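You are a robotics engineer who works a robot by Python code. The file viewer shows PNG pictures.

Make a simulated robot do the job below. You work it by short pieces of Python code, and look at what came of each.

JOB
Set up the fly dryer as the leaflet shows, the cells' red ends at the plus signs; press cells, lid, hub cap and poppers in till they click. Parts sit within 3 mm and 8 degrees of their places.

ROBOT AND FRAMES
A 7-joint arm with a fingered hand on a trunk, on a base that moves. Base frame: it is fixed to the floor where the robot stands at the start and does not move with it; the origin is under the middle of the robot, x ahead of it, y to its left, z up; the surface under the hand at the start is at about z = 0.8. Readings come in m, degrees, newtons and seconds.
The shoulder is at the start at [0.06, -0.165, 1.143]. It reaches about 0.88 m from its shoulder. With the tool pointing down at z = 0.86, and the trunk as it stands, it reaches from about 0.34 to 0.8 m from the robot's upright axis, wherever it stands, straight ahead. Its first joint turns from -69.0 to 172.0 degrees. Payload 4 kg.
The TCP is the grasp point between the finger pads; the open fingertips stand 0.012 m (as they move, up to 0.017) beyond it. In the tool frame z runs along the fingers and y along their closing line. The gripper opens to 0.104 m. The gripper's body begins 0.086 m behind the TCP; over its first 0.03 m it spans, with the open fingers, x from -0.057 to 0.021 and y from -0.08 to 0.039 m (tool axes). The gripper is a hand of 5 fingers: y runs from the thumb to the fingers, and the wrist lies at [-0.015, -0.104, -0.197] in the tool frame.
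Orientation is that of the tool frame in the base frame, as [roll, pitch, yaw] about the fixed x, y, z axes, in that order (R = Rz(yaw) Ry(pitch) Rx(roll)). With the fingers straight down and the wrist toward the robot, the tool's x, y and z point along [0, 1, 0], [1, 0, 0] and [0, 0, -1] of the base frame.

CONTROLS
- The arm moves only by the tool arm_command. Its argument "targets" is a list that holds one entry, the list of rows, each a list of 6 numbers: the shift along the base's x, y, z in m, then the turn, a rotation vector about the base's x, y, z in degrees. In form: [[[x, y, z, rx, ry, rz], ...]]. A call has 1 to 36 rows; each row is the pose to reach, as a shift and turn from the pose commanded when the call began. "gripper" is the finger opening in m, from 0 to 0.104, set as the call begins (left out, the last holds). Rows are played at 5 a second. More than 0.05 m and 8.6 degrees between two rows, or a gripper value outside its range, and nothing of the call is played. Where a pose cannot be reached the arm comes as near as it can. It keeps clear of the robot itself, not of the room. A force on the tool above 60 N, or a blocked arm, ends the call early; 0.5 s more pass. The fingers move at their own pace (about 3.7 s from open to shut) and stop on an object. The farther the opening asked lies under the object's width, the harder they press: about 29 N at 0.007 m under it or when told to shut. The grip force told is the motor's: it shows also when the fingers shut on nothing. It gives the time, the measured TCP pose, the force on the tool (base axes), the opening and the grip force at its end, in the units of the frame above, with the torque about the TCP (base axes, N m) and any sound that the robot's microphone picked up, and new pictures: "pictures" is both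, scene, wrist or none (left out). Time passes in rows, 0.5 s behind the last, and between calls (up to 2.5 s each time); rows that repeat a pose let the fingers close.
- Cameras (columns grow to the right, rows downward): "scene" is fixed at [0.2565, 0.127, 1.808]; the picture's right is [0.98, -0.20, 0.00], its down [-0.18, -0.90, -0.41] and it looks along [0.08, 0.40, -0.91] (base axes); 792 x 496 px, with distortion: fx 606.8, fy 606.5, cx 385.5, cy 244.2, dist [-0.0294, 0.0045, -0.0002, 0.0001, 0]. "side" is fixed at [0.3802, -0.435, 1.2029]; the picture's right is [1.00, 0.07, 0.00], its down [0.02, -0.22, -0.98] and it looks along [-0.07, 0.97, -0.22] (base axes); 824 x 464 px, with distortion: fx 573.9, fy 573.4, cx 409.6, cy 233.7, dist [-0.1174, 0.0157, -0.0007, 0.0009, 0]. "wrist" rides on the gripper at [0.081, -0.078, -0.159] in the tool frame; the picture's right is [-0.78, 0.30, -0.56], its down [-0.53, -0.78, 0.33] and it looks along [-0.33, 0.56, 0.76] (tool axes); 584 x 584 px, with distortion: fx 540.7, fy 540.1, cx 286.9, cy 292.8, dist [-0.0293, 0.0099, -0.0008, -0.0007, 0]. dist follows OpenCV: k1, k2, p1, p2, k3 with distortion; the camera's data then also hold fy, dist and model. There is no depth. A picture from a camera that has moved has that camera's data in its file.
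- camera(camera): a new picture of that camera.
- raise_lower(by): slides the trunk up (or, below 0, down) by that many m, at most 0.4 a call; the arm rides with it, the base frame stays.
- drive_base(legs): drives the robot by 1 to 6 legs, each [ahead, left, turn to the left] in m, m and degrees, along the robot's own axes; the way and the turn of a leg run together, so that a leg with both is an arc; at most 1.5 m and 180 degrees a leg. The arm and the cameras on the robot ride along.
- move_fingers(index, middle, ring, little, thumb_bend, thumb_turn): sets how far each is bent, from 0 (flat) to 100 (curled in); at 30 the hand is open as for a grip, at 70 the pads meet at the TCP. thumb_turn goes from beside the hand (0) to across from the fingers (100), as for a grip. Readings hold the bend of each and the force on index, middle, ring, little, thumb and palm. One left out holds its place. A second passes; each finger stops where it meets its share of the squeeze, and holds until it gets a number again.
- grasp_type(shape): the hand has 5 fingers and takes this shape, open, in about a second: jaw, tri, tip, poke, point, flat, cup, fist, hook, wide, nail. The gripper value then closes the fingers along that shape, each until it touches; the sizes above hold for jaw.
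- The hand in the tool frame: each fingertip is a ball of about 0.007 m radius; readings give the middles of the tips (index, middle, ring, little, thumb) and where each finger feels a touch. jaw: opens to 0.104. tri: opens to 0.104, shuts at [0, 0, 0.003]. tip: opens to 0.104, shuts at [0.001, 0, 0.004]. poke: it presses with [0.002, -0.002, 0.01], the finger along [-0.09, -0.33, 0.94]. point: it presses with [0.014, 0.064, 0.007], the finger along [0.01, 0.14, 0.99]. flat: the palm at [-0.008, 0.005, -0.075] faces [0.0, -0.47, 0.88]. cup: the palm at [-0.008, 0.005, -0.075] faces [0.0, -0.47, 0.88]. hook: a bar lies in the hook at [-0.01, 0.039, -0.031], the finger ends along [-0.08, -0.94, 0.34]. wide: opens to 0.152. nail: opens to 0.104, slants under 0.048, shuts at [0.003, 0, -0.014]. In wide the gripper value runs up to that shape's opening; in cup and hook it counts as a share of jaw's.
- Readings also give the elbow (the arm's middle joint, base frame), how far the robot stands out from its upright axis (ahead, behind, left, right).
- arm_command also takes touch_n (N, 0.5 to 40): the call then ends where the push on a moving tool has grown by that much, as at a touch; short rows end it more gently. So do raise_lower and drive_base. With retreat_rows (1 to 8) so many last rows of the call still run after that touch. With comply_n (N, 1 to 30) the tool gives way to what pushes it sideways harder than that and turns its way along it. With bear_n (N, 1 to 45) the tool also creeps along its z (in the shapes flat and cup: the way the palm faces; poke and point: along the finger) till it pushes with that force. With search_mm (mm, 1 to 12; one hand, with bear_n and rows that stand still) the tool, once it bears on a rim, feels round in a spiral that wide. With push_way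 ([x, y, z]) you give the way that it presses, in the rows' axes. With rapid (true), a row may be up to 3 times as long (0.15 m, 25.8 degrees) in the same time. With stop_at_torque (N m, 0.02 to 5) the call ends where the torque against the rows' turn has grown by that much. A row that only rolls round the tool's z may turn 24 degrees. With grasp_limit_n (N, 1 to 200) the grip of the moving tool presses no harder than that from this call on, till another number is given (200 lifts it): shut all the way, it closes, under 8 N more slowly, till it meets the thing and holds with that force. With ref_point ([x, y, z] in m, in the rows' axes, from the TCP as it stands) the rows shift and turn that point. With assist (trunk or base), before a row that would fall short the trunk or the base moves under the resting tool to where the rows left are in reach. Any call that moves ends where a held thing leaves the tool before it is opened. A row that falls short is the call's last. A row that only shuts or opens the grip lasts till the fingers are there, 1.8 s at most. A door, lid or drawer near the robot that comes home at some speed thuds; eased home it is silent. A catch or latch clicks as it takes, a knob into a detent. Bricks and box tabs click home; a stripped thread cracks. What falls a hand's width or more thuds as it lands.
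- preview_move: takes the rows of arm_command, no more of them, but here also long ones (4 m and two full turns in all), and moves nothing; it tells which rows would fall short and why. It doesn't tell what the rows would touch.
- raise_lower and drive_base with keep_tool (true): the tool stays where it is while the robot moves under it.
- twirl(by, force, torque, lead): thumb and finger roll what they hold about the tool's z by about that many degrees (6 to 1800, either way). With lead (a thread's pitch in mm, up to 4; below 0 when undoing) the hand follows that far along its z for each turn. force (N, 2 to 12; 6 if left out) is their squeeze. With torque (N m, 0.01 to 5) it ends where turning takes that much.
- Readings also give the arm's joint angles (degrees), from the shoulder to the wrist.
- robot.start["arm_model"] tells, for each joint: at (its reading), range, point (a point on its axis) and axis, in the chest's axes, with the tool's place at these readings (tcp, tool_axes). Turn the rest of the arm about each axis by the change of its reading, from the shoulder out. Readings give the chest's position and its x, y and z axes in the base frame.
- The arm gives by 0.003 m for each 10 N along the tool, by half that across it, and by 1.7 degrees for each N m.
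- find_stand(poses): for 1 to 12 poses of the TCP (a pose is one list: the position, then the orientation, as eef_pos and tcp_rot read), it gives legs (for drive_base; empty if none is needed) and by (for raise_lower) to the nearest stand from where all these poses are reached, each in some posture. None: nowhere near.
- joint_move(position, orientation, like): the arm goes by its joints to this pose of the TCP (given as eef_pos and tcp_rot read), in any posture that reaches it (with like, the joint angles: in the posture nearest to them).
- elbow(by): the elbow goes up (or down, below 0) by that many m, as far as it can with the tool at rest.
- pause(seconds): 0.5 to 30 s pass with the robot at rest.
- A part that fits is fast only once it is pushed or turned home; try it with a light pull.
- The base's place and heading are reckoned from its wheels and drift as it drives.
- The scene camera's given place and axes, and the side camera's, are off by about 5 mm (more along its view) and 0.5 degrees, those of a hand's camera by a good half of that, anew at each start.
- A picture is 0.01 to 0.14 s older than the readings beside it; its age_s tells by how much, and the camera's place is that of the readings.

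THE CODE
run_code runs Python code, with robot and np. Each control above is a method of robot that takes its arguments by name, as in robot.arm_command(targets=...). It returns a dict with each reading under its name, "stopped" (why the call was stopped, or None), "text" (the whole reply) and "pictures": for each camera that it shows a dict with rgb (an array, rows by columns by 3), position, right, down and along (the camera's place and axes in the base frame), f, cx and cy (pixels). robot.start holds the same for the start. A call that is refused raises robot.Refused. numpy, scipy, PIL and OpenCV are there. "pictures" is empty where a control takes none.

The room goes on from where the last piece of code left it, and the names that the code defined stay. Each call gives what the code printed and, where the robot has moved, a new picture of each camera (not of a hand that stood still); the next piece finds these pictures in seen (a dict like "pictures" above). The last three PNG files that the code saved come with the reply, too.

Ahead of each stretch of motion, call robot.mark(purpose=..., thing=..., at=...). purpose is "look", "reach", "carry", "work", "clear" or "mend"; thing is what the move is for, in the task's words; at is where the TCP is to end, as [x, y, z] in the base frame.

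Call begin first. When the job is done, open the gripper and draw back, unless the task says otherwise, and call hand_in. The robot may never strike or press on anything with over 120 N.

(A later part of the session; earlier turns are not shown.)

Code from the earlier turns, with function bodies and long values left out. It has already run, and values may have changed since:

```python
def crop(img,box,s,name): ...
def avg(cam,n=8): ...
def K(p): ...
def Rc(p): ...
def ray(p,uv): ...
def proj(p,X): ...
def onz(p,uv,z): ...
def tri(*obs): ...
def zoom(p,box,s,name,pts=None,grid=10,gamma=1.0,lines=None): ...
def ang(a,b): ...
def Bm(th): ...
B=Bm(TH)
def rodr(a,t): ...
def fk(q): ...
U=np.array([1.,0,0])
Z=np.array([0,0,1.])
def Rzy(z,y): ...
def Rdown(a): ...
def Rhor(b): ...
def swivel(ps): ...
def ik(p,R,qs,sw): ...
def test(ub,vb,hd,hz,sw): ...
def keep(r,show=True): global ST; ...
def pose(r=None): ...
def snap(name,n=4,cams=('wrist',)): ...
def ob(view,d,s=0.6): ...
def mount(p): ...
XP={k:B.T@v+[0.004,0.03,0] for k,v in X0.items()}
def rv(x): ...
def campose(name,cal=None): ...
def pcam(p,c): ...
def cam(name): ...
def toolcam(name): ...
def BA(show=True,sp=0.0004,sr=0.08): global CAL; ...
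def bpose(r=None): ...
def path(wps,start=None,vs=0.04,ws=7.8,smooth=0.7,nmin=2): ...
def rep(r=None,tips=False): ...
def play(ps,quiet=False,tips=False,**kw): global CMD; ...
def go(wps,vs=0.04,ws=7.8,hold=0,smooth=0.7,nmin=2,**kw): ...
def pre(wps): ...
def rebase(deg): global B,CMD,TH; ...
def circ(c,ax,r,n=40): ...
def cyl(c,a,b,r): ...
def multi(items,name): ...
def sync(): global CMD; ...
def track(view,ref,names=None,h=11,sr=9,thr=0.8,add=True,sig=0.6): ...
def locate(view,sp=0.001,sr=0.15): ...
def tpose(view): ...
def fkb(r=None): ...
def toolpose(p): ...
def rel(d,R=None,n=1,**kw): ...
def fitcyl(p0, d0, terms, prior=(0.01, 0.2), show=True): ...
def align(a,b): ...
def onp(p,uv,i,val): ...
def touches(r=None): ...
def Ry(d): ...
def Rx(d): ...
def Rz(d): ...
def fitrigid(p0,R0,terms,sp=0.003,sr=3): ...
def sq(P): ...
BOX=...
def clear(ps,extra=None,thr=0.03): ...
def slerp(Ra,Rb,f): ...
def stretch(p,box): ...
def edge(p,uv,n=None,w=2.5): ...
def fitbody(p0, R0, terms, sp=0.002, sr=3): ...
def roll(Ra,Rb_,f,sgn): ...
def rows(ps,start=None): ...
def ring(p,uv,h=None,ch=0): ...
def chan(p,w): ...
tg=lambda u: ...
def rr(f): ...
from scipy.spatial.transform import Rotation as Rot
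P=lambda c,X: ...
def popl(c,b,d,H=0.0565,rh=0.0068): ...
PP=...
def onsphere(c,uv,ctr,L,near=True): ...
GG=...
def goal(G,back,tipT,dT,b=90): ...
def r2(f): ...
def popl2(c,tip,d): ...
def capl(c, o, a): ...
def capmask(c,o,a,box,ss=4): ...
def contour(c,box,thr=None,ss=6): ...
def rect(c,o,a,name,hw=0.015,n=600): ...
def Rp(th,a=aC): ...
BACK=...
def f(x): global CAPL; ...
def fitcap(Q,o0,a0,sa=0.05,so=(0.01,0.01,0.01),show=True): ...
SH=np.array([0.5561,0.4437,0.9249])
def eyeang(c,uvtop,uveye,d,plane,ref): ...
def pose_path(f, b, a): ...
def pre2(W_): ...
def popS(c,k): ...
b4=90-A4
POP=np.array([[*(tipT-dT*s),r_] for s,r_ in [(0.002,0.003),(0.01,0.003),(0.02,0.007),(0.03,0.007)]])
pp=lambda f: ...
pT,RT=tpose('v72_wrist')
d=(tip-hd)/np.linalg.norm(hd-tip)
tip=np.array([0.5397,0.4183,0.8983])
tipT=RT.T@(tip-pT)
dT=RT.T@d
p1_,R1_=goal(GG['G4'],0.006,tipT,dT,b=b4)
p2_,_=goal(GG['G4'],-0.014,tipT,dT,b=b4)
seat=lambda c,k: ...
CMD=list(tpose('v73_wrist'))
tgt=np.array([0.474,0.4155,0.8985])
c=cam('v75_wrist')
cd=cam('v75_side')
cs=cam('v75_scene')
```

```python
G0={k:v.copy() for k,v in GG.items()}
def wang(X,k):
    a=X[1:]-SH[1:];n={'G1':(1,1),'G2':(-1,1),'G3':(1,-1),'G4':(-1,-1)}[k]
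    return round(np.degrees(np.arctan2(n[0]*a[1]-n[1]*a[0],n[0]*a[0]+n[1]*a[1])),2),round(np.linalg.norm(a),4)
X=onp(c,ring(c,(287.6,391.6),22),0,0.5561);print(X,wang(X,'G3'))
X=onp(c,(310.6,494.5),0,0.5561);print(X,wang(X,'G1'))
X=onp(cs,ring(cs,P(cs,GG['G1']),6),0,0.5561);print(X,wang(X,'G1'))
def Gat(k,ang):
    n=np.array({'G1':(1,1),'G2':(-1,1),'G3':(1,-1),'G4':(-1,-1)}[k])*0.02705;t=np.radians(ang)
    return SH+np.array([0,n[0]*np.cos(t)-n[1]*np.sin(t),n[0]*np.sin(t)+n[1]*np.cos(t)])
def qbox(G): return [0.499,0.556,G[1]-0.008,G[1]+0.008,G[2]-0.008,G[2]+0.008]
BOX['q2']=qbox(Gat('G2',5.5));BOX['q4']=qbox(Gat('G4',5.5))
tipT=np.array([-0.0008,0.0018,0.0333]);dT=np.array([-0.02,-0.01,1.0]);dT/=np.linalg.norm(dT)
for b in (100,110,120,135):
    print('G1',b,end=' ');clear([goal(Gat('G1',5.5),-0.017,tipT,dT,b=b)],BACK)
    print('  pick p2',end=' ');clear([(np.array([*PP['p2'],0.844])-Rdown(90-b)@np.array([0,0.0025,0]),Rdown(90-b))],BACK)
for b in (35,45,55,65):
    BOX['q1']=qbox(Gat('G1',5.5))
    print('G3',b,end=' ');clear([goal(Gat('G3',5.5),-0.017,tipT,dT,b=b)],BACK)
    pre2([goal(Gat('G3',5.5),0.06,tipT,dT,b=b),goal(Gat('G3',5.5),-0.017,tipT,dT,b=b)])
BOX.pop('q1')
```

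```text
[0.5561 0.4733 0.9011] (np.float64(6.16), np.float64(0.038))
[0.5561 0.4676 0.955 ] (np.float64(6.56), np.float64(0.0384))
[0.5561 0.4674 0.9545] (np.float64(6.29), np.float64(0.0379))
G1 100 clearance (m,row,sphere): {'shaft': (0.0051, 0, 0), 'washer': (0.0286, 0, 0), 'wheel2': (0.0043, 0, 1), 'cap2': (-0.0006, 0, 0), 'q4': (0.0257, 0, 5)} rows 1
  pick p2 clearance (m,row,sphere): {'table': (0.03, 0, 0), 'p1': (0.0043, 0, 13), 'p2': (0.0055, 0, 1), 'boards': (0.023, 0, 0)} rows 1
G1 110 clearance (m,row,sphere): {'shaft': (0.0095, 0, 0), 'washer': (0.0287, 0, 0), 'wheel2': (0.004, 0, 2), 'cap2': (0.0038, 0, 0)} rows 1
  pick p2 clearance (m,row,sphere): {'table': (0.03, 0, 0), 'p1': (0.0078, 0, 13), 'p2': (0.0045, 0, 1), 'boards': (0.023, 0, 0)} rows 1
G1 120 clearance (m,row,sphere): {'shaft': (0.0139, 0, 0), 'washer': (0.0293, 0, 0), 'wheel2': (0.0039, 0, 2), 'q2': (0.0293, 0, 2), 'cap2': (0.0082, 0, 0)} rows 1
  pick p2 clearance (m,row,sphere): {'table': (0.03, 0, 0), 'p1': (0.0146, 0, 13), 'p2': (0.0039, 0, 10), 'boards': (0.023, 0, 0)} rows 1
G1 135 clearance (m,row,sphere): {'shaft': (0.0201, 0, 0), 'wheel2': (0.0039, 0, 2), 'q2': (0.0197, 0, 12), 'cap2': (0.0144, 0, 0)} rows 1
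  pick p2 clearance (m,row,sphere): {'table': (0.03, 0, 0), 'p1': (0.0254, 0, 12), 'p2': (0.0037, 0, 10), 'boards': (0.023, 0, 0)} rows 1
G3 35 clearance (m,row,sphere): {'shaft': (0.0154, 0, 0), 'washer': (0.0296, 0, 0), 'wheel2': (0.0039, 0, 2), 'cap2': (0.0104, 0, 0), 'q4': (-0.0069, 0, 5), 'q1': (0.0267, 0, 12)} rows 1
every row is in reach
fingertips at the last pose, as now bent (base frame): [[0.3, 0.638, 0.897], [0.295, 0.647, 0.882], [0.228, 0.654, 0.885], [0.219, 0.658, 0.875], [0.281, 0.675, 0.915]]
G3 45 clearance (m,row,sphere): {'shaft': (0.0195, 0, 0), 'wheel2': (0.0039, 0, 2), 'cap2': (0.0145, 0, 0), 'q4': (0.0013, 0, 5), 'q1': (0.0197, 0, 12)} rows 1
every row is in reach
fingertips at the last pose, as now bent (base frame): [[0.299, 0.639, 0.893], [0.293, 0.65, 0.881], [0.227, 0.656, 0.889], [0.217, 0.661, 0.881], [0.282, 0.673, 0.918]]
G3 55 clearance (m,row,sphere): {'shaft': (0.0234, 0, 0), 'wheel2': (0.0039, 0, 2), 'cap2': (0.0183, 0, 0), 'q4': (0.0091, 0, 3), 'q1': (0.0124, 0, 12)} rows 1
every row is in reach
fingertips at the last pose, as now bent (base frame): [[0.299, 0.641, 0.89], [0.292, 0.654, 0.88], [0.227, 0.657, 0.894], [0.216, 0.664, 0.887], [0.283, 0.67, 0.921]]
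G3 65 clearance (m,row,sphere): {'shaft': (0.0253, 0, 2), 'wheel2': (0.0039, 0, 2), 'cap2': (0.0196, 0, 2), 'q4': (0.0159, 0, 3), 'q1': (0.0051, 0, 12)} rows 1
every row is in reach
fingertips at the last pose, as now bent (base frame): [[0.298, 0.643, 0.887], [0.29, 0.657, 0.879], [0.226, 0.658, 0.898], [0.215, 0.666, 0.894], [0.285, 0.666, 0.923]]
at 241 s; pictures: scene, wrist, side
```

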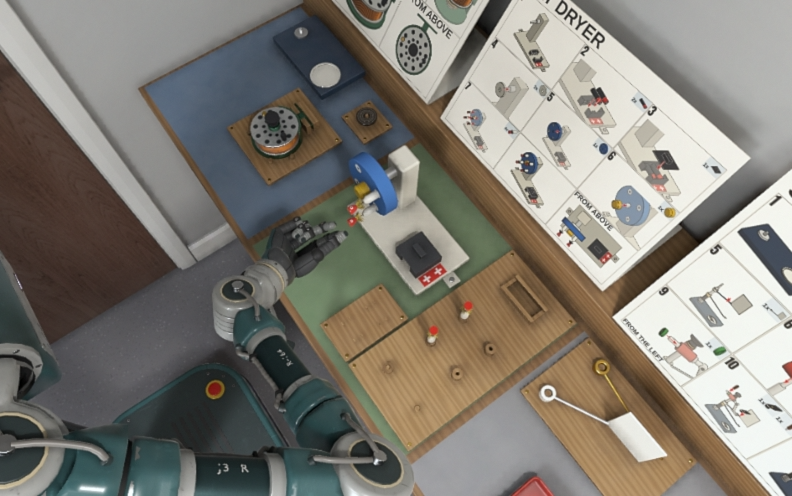

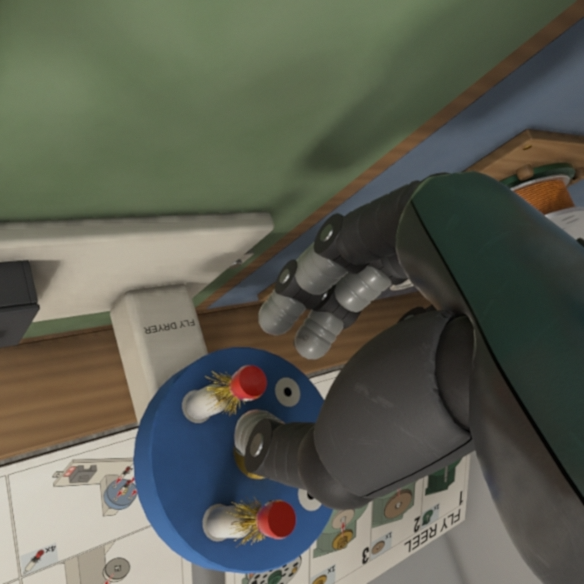

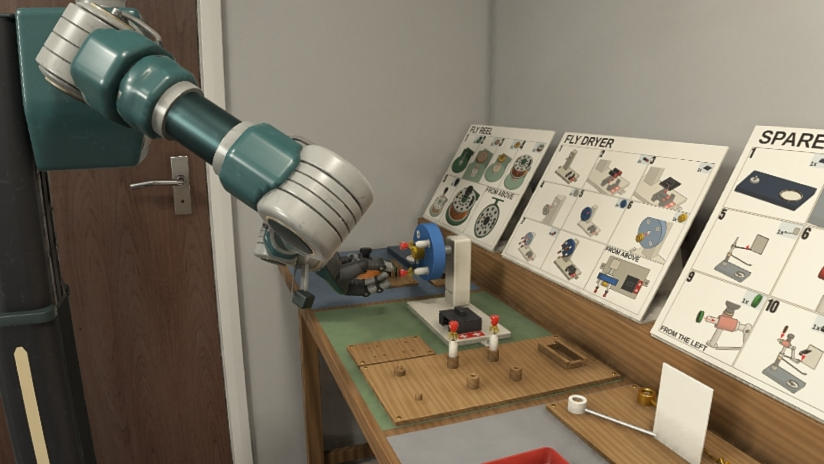

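```python
CMD=list(tpose('v75_wrist'))
A2=-35
g=np.array([*PP['p2'],0.844])-Rdown(A2)@np.array([-0.0003,0.0025,0])
pp=lambda f:pose_path(f,b4,A2)
w=[(np.array([0.458,0.375,0.912]),pp(0.17)),(np.array([0.468,0.31,0.94]),pp(0.45)),(np.array([0.525,0.24,0.945]),pp(0.76)),(g+Z*0.061,Rdown(A2))]
ps=path(w);clear(ps,BACK)
print([round(np.degrees(np.linalg.norm(Rot.from_matrix(R@CMD[1].T).as_rotvec()))) for p,R in ps])
pre(w)
robot.mark(purpose='reach',thing='popper',at=(B@g).tolist())
r=go(w,tips=True)
W=snap('v76',4,('wrist','side','scene'))
c=cam('v76_wrist');cd=cam('v76_side');cs=cam('v76_scene')
zoom(c,(145,350,285,450),8,'a.png',lines=popS(c,'p2'),gamma=0.7)
X=onp(cs,ring(cs,P(cs,Gat('G1',6)),6),0,0.5561);print(X,wang(X,'G1'))
```

```text
clearance (m,row,sphere): {'q2': (0.0236, 8, 6), 'q4': (0.0155, 0, 1), 'p2': (0.0147, 23, 1)} rows 24
[3, 10, 18, 25, 33, 41, 49, 56, 64, 72, 80, 87, 95, 103, 110, 118, 126, 134, 141, 149, 157, 164, 171, 174]
24 every row is in reach
fingertips at the last pose, as now bent (base frame): [[0.462, 0.426, 0.901], [0.459, 0.408, 0.902], [0.428, 0.398, 0.96], [0.425, 0.386, 0.967], [0.417, 0.425, 0.903]]
t 246.6 p [0.5756 0.1933 0.9054] dev mm [-0.8 -1.9  0.4] deg [ 0.2   0.11 -0.05] F [ 0.1 -0.5 -0.3] T [ 0.01 -0.   -0.02]
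   gap 0.0323 grip 0.0 tri ff [0.1, 0.1, 0.0, 0.0, 0.0, 0.0] q [33.1, 29.7, -35.1, 97.0, 8.7, -92.3, 64.2] elb [0.22 0.08 1.02] base [-0.1888, 0.3556, 24.9] 1.2669
   bend [58.0, 59.0, 95.0, 96.0, 57.0, 100.0] tips [[0.0093, 0.0222, 0.0043], [-0.0092, 0.0223, 0.0025], [-0.0252, -0.0068, -0.0548], [-0.0372, -0.008, -0.0621], [0.0005, -0.0227, 0.002]]
   >> joints allow a turn about the tool's z of: [140.0, -210.0]
[0.5561 0.4674 0.9545] (np.float64(6.27), np.float64(0.0379))
at 247 s; pictures: scene, wrist, side, a.png
```

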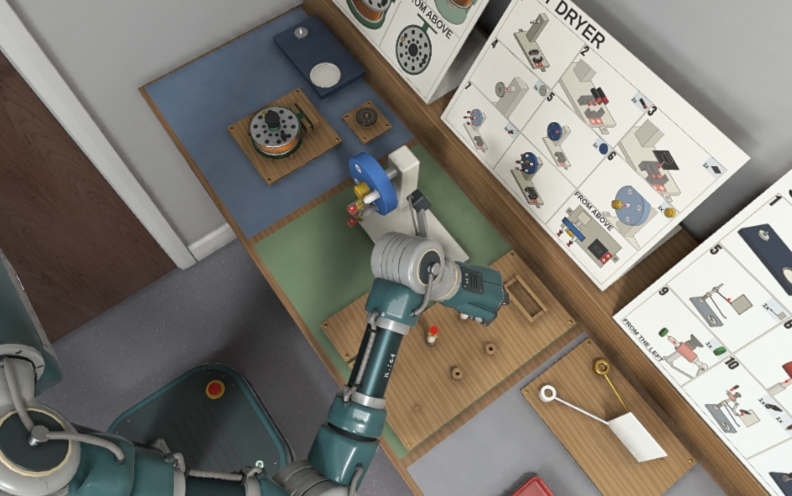

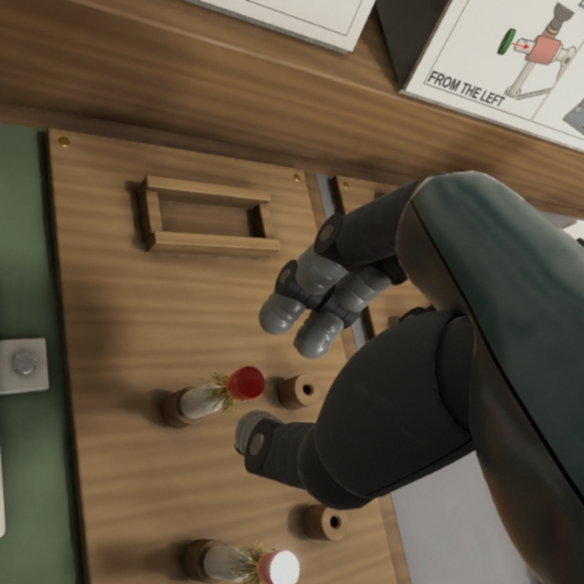

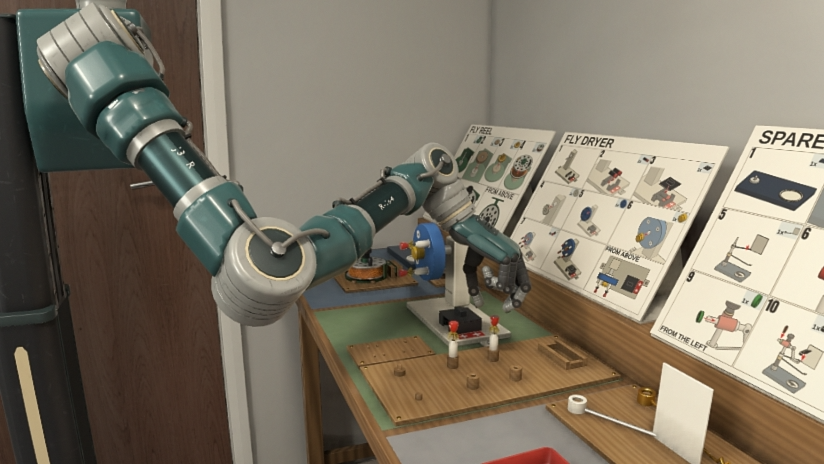

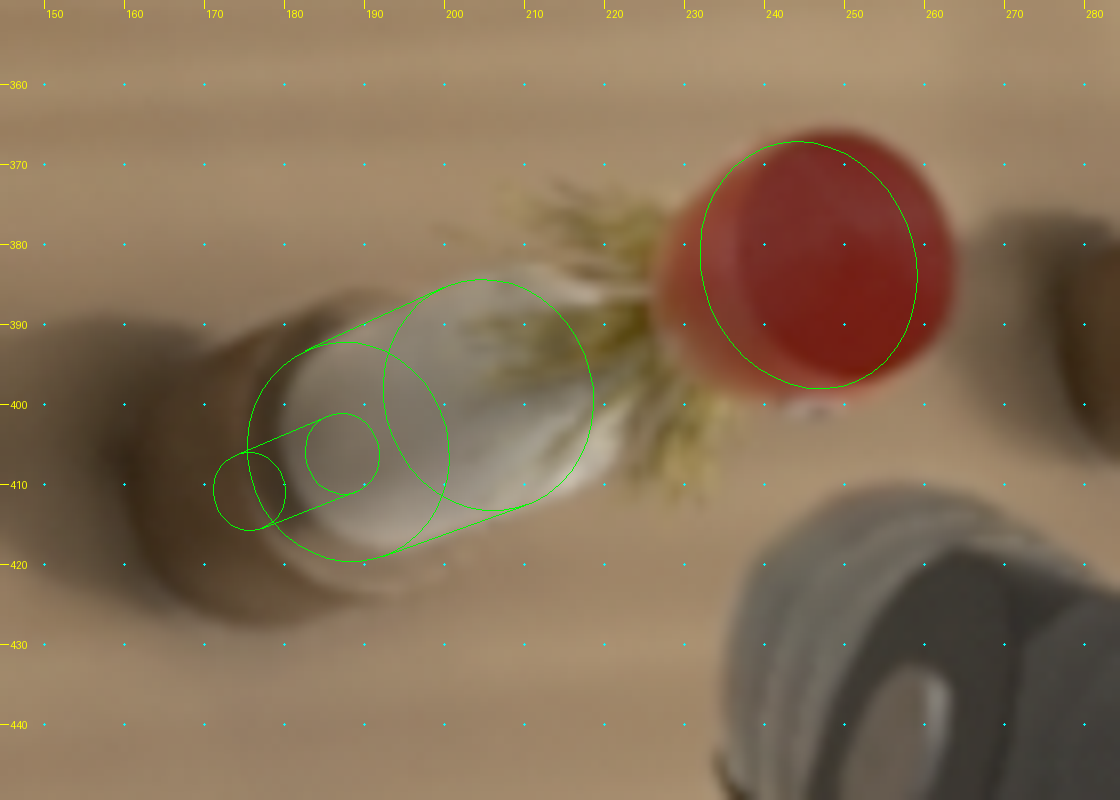

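```python
ob('v76_wrist',{'p2':(249.6,382.2),'p1':(284.0,567.2)},0.4);track('v76_wrist','v43_wrist',names=['b3','b4'],h=7);locate('v76_wrist')
c=cam('v76_wrist');h2=onz(c,(249.6,382.2),0.8803);print(h2)
CMD=list(tpose('v76_wrist'));print(CMD[0])
g=np.array([*PP['p2'],0.844])-Rdown(A2)@np.array([0.0,0.0025,0])
r=go([(g+[0,0,0.04],Rdown(A2),0.02),(g,None,0.014)],hold=1,tips=True)
W=snap('v77',3,('wrist','side'))
track('v77_wrist','v76_wrist',names=['b3','b4'],h=7);locate('v77_wrist')
c=cam('v77_wrist');cd=cam('v77_side');pT,RT=tpose('v77_wrist');print(RT.T@(XP['p2']-pT))
zoom(c,(200,290,380,470),6,'a.png',lines=popS(c,'p2'),gamma=0.7)
```

```text
b3 [ 2.5 -1.6] 0.88; b4 [ 2.6 -1.9] 0.85; 
v76_wrist true-read [-0.25  1.53 -0.49  0.01  0.21 -0.09] n 4 rms 1.14
[0.5778 0.1936 0.8803]
[0.5755 0.1949 0.9049]
t 248.3 p [0.576  0.1958 0.843 ] dev mm [-0.2  0.8 -1. ] deg [-0.09 -0.3  -0.05] F [ 0.4  0.2 -0.8] T [ 0.01 -0.02 -0.03]
   gap 0.0323 grip 0.1 tri ff [0.0, 0.0, 0.0, 0.0, 0.1, 0.0] q [29.2, 28.1, -36.8, 90.8, 4.6, -83.8, 66.6] elb [0.2  0.09 1.01] base [-0.1888, 0.3556, 24.9] 1.2669
   bend [58.0, 59.0, 95.0, 96.0, 57.0, 100.0] tips [[0.0093, 0.0222, 0.0043], [-0.0092, 0.0223, 0.0025], [-0.0252, -0.0068, -0.0548], [-0.0372, -0.008, -0.0621], [0.0005, -0.0227, 0.002]]
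   >> joints allow a turn about the tool's z of: [120.0, -160.0]
b3 [-0. -0.] 0.93; b4 [-1.2  0.9] 0.94; 
v77_wrist true-read [ 0.46 -0.38 -0.03  0.07 -0.   -0.06] n 2 rms 0.37
[-0.0001  0.0026 -0.0365]
at 248 s; pictures: scene, wrist, side, a.png
```

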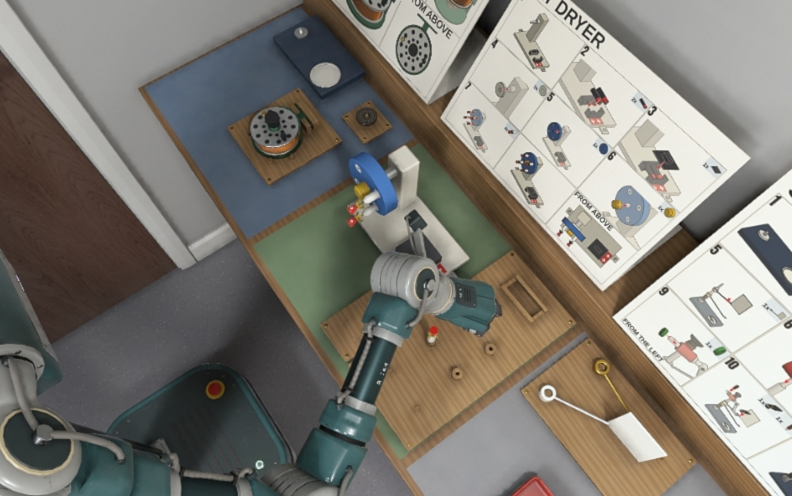

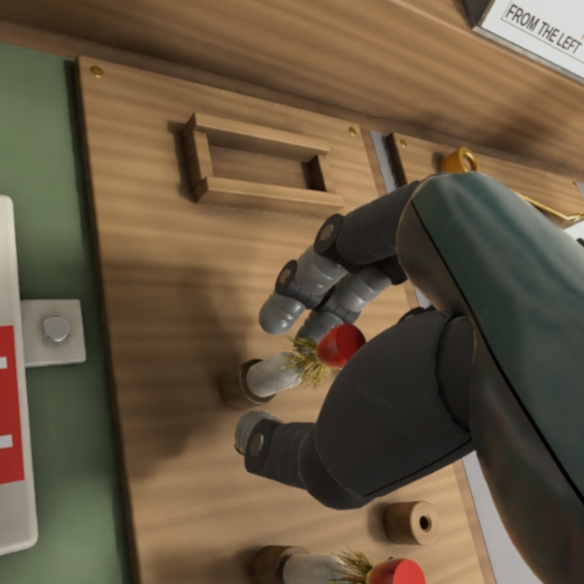

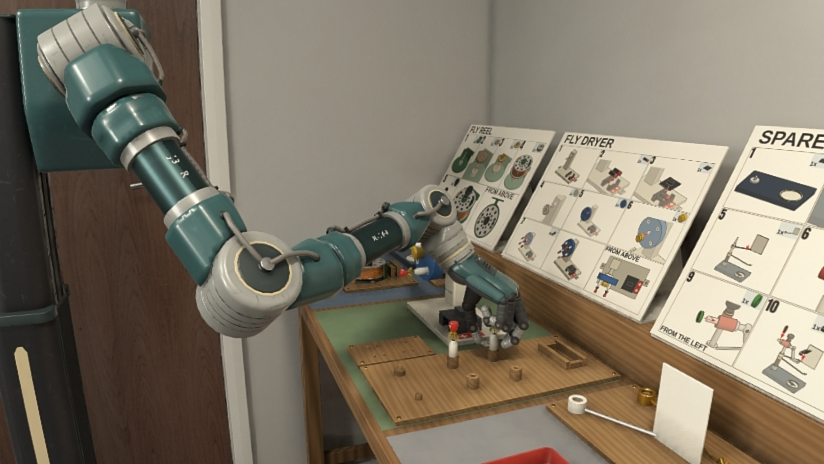

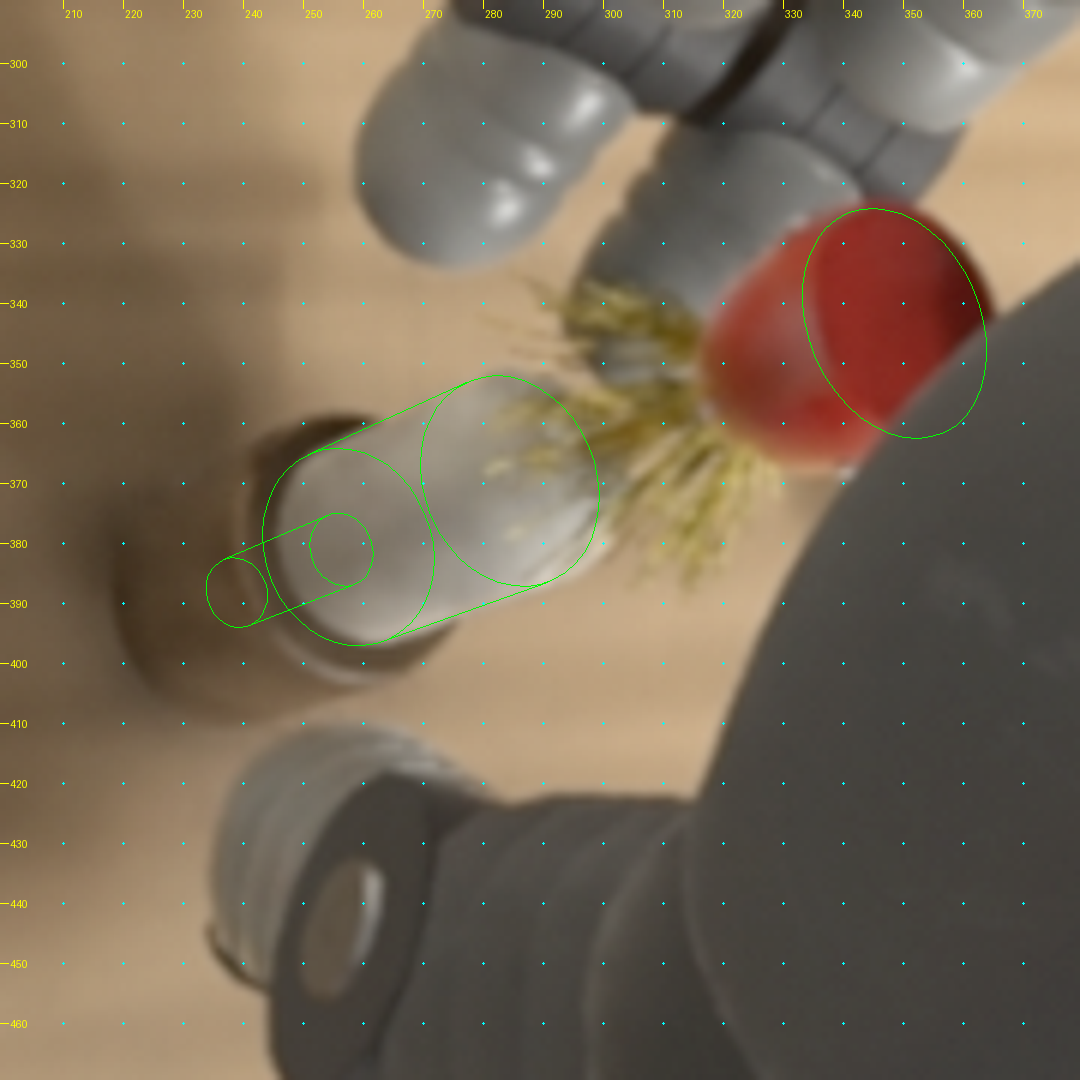

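```python
CMD=[pT.copy(),RT.copy()]
r=rel(np.zeros(3),n=2,gripper=0.005,grasp_limit_n=10,tips=True)
W=snap('v78',3,('wrist','side'))
track('v78_wrist','v76_wrist',names=['b3','b4'],h=7);locate('v78_wrist')
c=cam('v78_wrist')
zoom(c,(200,290,380,470),6,'a.png',lines=popS(c,'p2'),gamma=0.7)
CMD=list(tpose('v78_wrist'));p0=CMD[0].copy()
b1=90-A2+6
GG['G1']=Gat('G1',6.3);GG['G3']=Gat('G3',6.3);GG['G2']=Gat('G2',6.3);GG['G4']=Gat('G4',6.3)
BOX.pop('p2',None);BOX['s2']=[0.569,0.587,0.185,0.203,0.8,0.825]
pg,Rg=goal(GG['G1'],0.015,tipT,dT,b=b1)
pp=lambda f:pose_path(f,b1,A2)
wl=[(p0+Z*0.018,None,0.006),(p0+Z*0.03,None,0.012),(p0+Z*0.07,pp(0.96),0.02)]
w=[(np.array([0.52,0.25,0.95]),pp(0.73)),(np.array([0.465,0.33,0.96]),pp(0.45)),(np.array([0.445,0.42,0.958]),pp(0.18)),(np.array([0.455,pg[1],pg[2]]),Rg),(pg,Rg,0.02)]
ps=path(wl+w);clear(ps[4:],np.vstack([POP,BACK]))
print([round(np.degrees(np.linalg.norm(Rot.from_matrix(R@CMD[1].T).as_rotvec()))) for p,R in ps])
pre(wl+w)
```

```text
t 250.2 p [0.576  0.1955 0.8432] dev mm [-0.3  0.5 -0.6] deg [-0.25 -0.06  0.12] F [0.9 0.2 0.3] T [-0.04  0.01  0.03]
   gap 0.007 grip 8.6 tri ff [4.1, 4.5, 0.1, 0.0, 7.9, 0.0] q [29.2, 28.1, -36.8, 90.8, 4.6, -83.8, 66.5] elb [0.2  0.09 1.01] base [-0.1888, 0.3556, 24.9] 1.2669
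   bend [68.0, 68.0, 99.0, 100.0, 68.0, 100.0] tips [[0.0093, 0.0091, 0.0045], [-0.0088, 0.0099, 0.0029], [-0.0249, -0.0075, -0.062], [-0.0361, -0.0076, -0.0668], [0.0008, -0.0087, 0.0023]]
   >> mean force: [0.07, 0.12, -0.01]
   >> touch: [[0.0048, 0.0061, 0.0034], [-0.0053, 0.0075, 0.0034], -, -, [0.0001, -0.0037, 0.0027]]
   >> joints allow a turn about the tool's z of: [120.0, -160.0]
b3 [-0.3 -0. ] 0.92; b4 [-1.6  1.1] 0.97; 
v78_wrist true-read [ 0.47 -0.47  0.07  0.08 -0.01 -0.08] n 2 rms 0.41
clearance (m,row,sphere): {'p1': (0.0215, 0, 12), 's2': (0.0202, 0, 21), 'q2': (0.018, 21, 21), 'cap2': (0.0164, 27, 21), 'shaft': (0.024, 27, 21), 'wheel2': (0.0135, 27, 21)} rows 28
[0, 0, 0, 0, 1, 5, 9, 16, 24, 32, 40, 47, 55, 63, 70, 78, 86, 94, 101, 109, 117, 124, 132, 140, 148, 155, 163, 170, 174, 175, 175, 175]
32 every row is in reach
fingertips at the last pose, as now bent (base frame): [[0.266, 0.638, 0.944], [0.259, 0.651, 0.955], [0.2, 0.625, 0.979], [0.193, 0.63, 0.987], [0.267, 0.633, 0.963]]
at 250 s; pictures: scene, wrist, side, a.png
```

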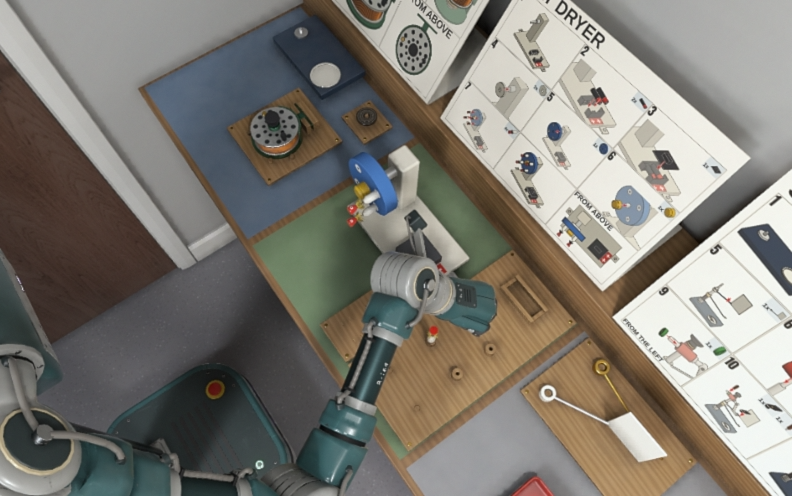

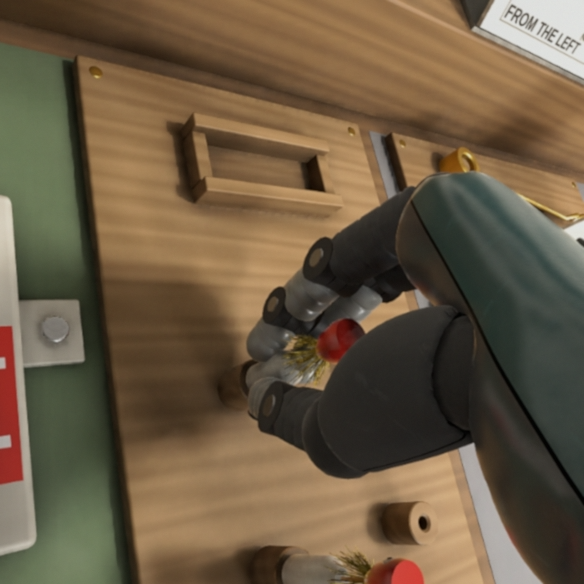

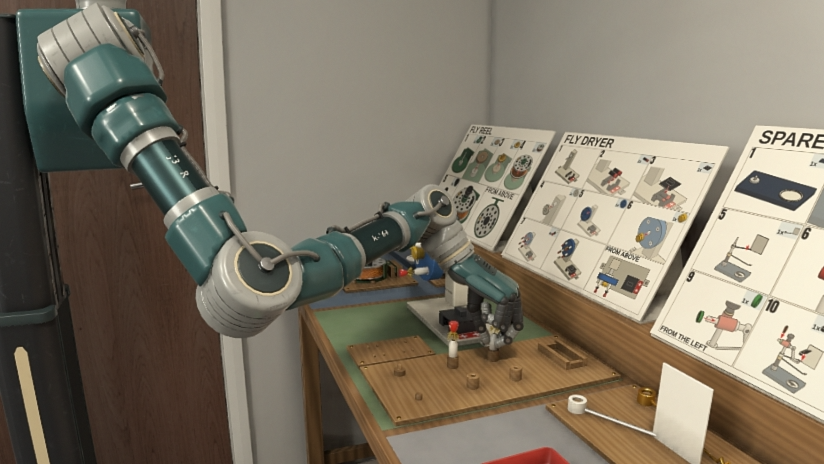

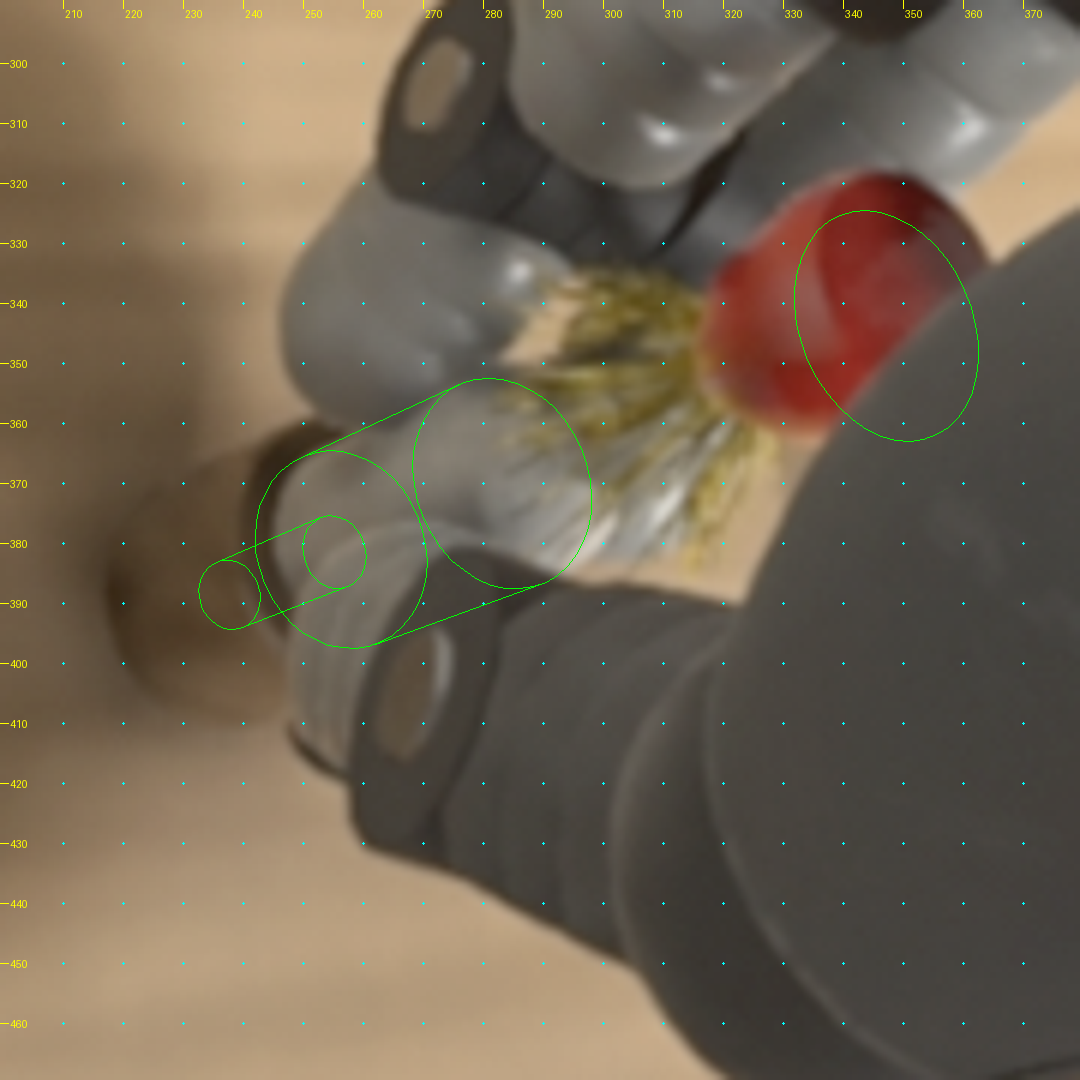

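```python
robot.mark(purpose='carry',thing='popper',at=(B@goal(GG['G1'],-0.015,tipT,dT,b=b1)[0]).tolist())
r=go(wl+w,hold=1,tips=True)
W=snap('v79',6,('wrist','side','scene'))
track('v79_wrist','v38_wrist',names=['tD','tE'],h=8)
c=cam('v79_wrist');cd=cam('v79_side');cs=cam('v79_scene');pT,RT=tpose('v79_wrist')
tip=pT+RT@tipT;d=RT@dT
zoom(c,(180,290,380,450),6,'a.png',gamma=0.7,pts=[P(c,GG['G1'])])
zoom(cd,(365,210,435,265),16,'b.png',gamma=0.8,grid=5,lines=popl2(cd,tip,d))
zoom(cs,(305,150,375,205),16,'c.png',gamma=0.8,grid=5,lines=popl2(cs,tip,d))
```

```text
t 257.3 p [0.5088 0.4653 0.956 ] dev mm [ 1.  -0.8 -0.3] deg [0.02 0.02 0.29] F [-0.8 -0.3  0.2] T [ 0.02  0.   -0.03]
   gap 0.0057 grip 5.7 tri ff [4.5, 4.4, 0.1, 0.1, 6.6, 0.0] q [64.9, 26.4, -105.2, 115.3, -7.1, -65.7, -40.5] elb [0.32 0.1  1.13] base [-0.1888, 0.3556, 24.9] 1.2679
   bend [68.0, 68.0, 100.0, 100.0, 68.0, 100.0] tips [[0.0093, 0.0091, 0.0045], [-0.0088, 0.0099, 0.0029], [-0.0252, -0.0053, -0.0655], [-0.037, -0.0043, -0.0699], [0.0, -0.0095, 0.0021]]
   >> touch: [[0.0053, 0.0058, 0.0036], [-0.0058, 0.0061, 0.0029], -, -, [-0.0001, -0.004, 0.0018]]
   >> joints allow a turn about the tool's z of: [220.0, -120.0]
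tD [0.5 0. ] 0.92; tE [ 0.6 -0.2] 0.98;
at 257 s; pictures: scene, wrist, side, a.png, b.png, c.png
```

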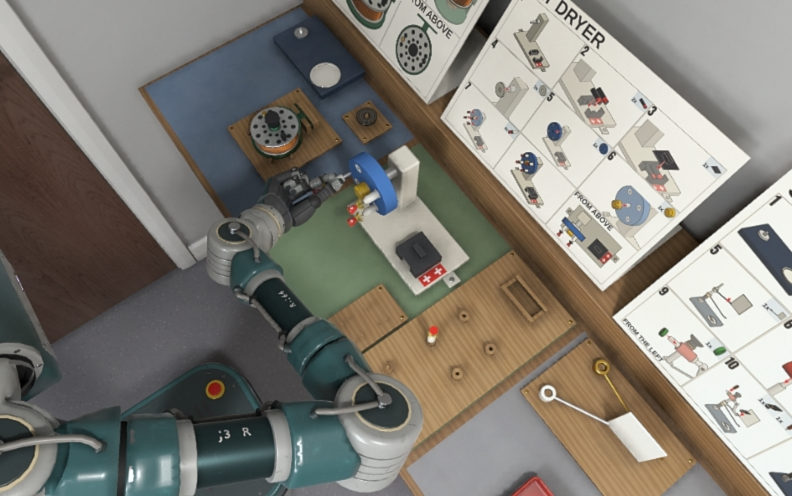

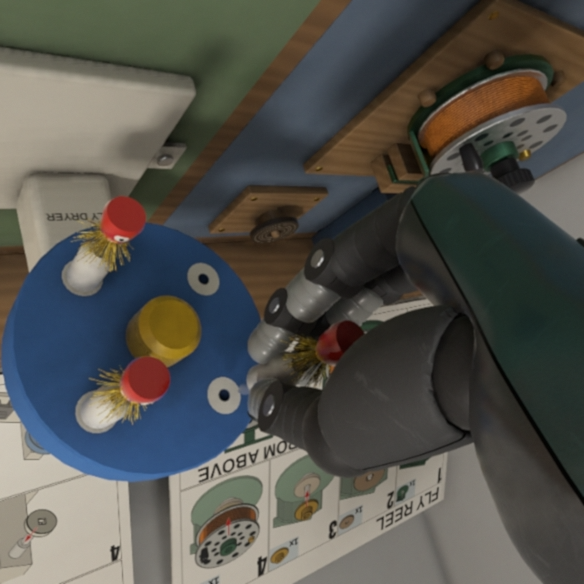

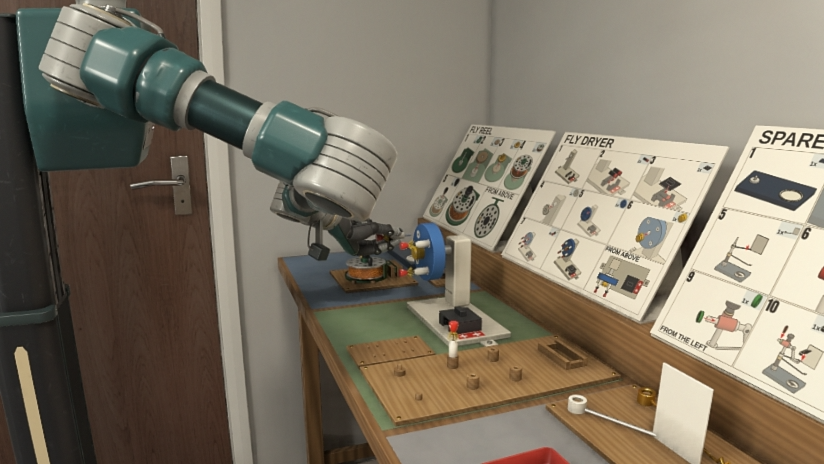

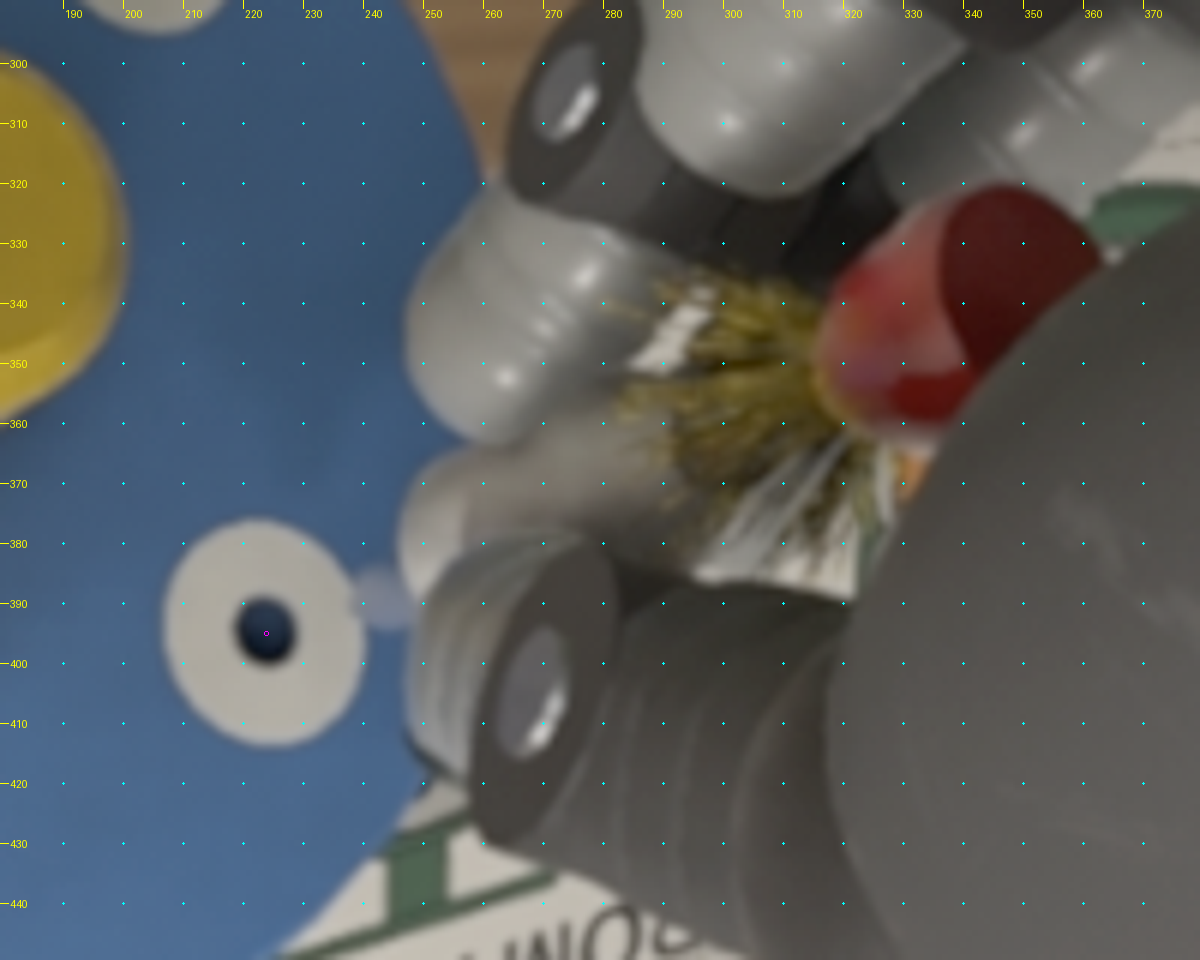

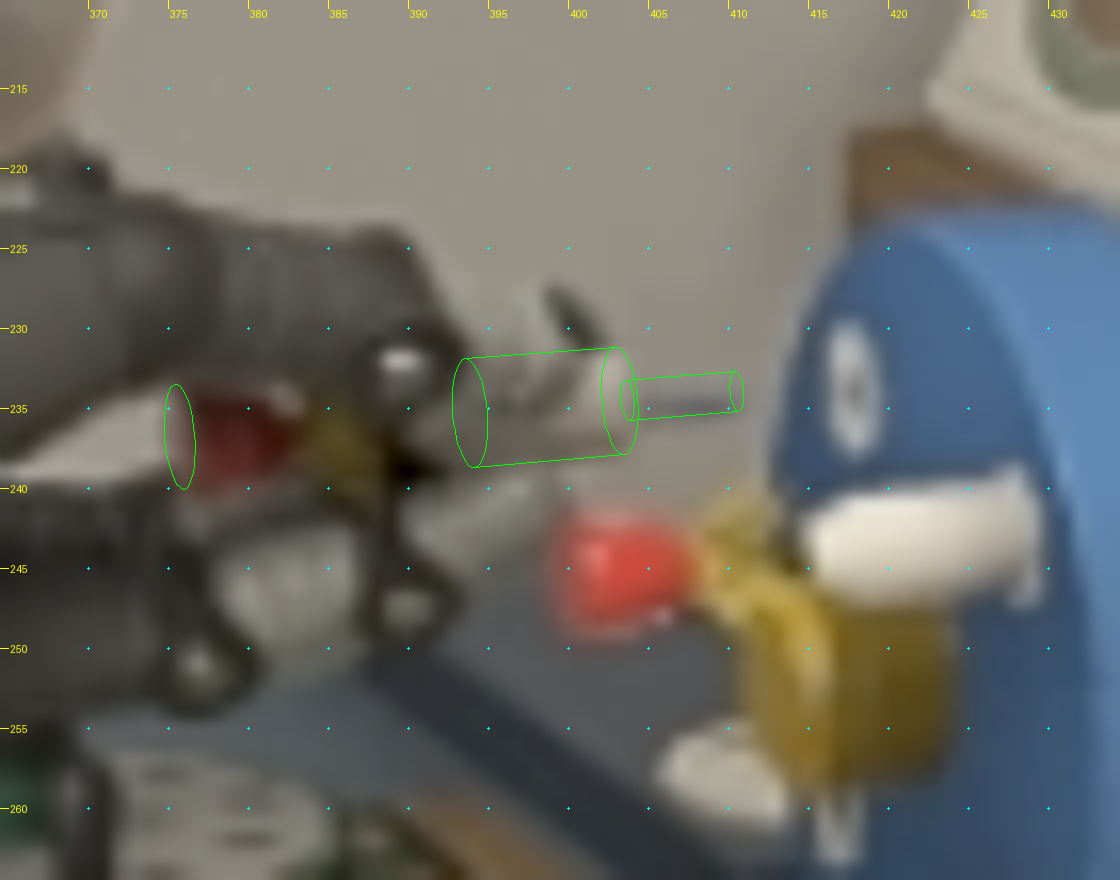

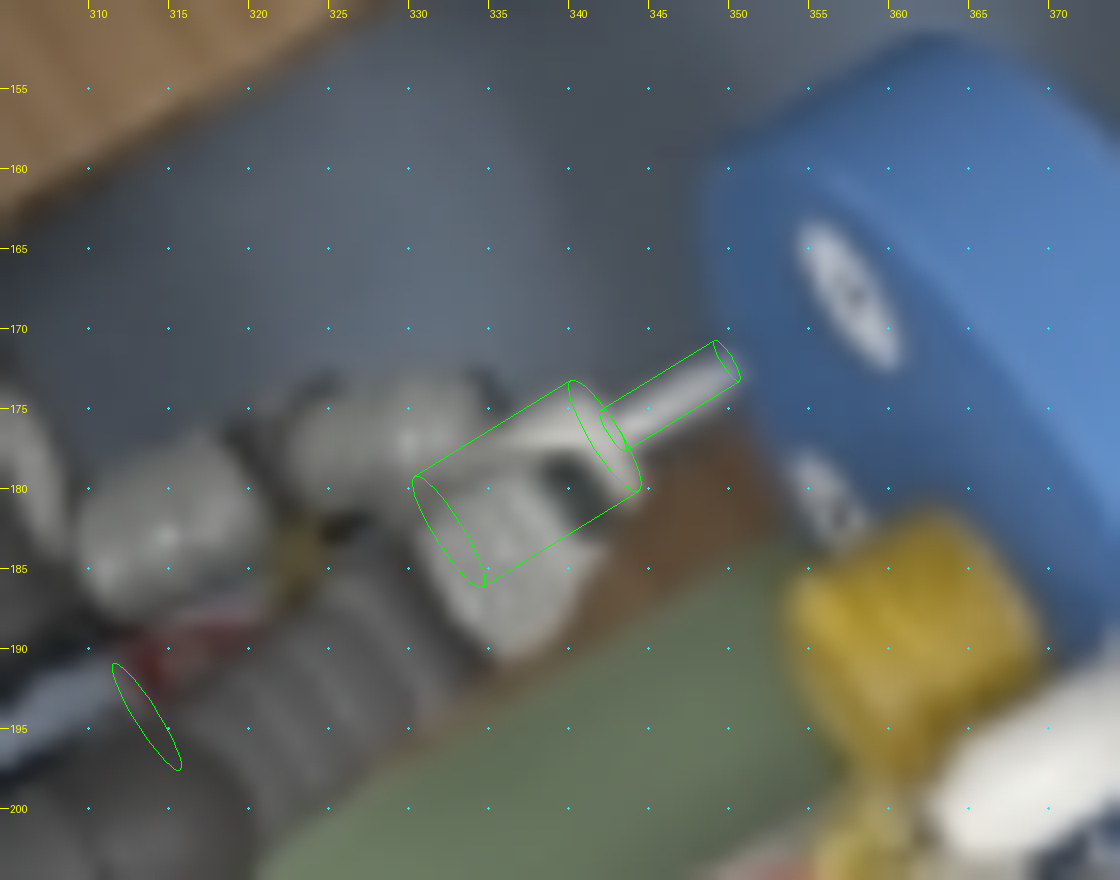

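```python
locate('v79_wrist');c=cam('v79_wrist');pT,RT=tpose('v79_wrist');print(pT)
H1=onp(c,(223.6,394.7),0,0.5561);print(H1,wang(H1,'G1'))
H3=onp(c,ring(c,(203,279),26),0,0.5561);print(H3,wang(H3,'G3'))
print('side',ring(cd,(417.9,233.7),6),P(cd,H1),'scene',ring(cs,(357.6,168),6),P(cs,H1))
tip,e=tri((c,(241.7,390.0)),(cd,(410.6,234.2)),(cs,(350.1,171.8)));print(tip,e)
hd,e=tri((c,(351.7,339.2)),(cd,(375.7,237.2)));print(hd,e,np.linalg.norm(hd-tip))
d=(tip-hd)/np.linalg.norm(hd-tip);print(d,RT.T@(tip-pT),RT.T@d)
tc=toolcam('v79_wrist');print(onz(tc,(243.1,391.4),0.0333),onz(tc,(241.7,390.0),0.033))
zoom(c,(195,305,365,435),7,'a.png',gamma=0.7,lines=popl2(c,tip,d),grid=0)
zoom(cs,(315,155,375,200),18,'c.png',gamma=0.8,grid=0,lines=popl2(cs,tip,d))
```

```text
v79_wrist true-read [ 0.07 -0.22 -0.   -0.01 -0.   -0.01] n 2 rms 0.13
[0.5089 0.4657 0.9571]
[0.5561 0.4672 0.9546] (np.float64(6.59), np.float64(0.0379))
[0.5561 0.473  0.9011] (np.float64(5.96), np.float64(0.0378))
side [417.8161 233.8339] [417.8546 233.8945] scene [357.6624 167.9171] [357.6708 167.8911]
[0.5415 0.4678 0.9554] [0.4, 0.5, 0.2]
[0.4711 0.468  0.9548] [0.2, 0.2] 0.07042822596836738
[ 1.     -0.003   0.0089] [-0.001   0.0021  0.0326] [-0.0201 -0.022   0.9996]
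[-0.0023  0.0019  0.0333] [-0.0014  0.002   0.033 ]
at 257 s; pictures: a.png, c.png
```

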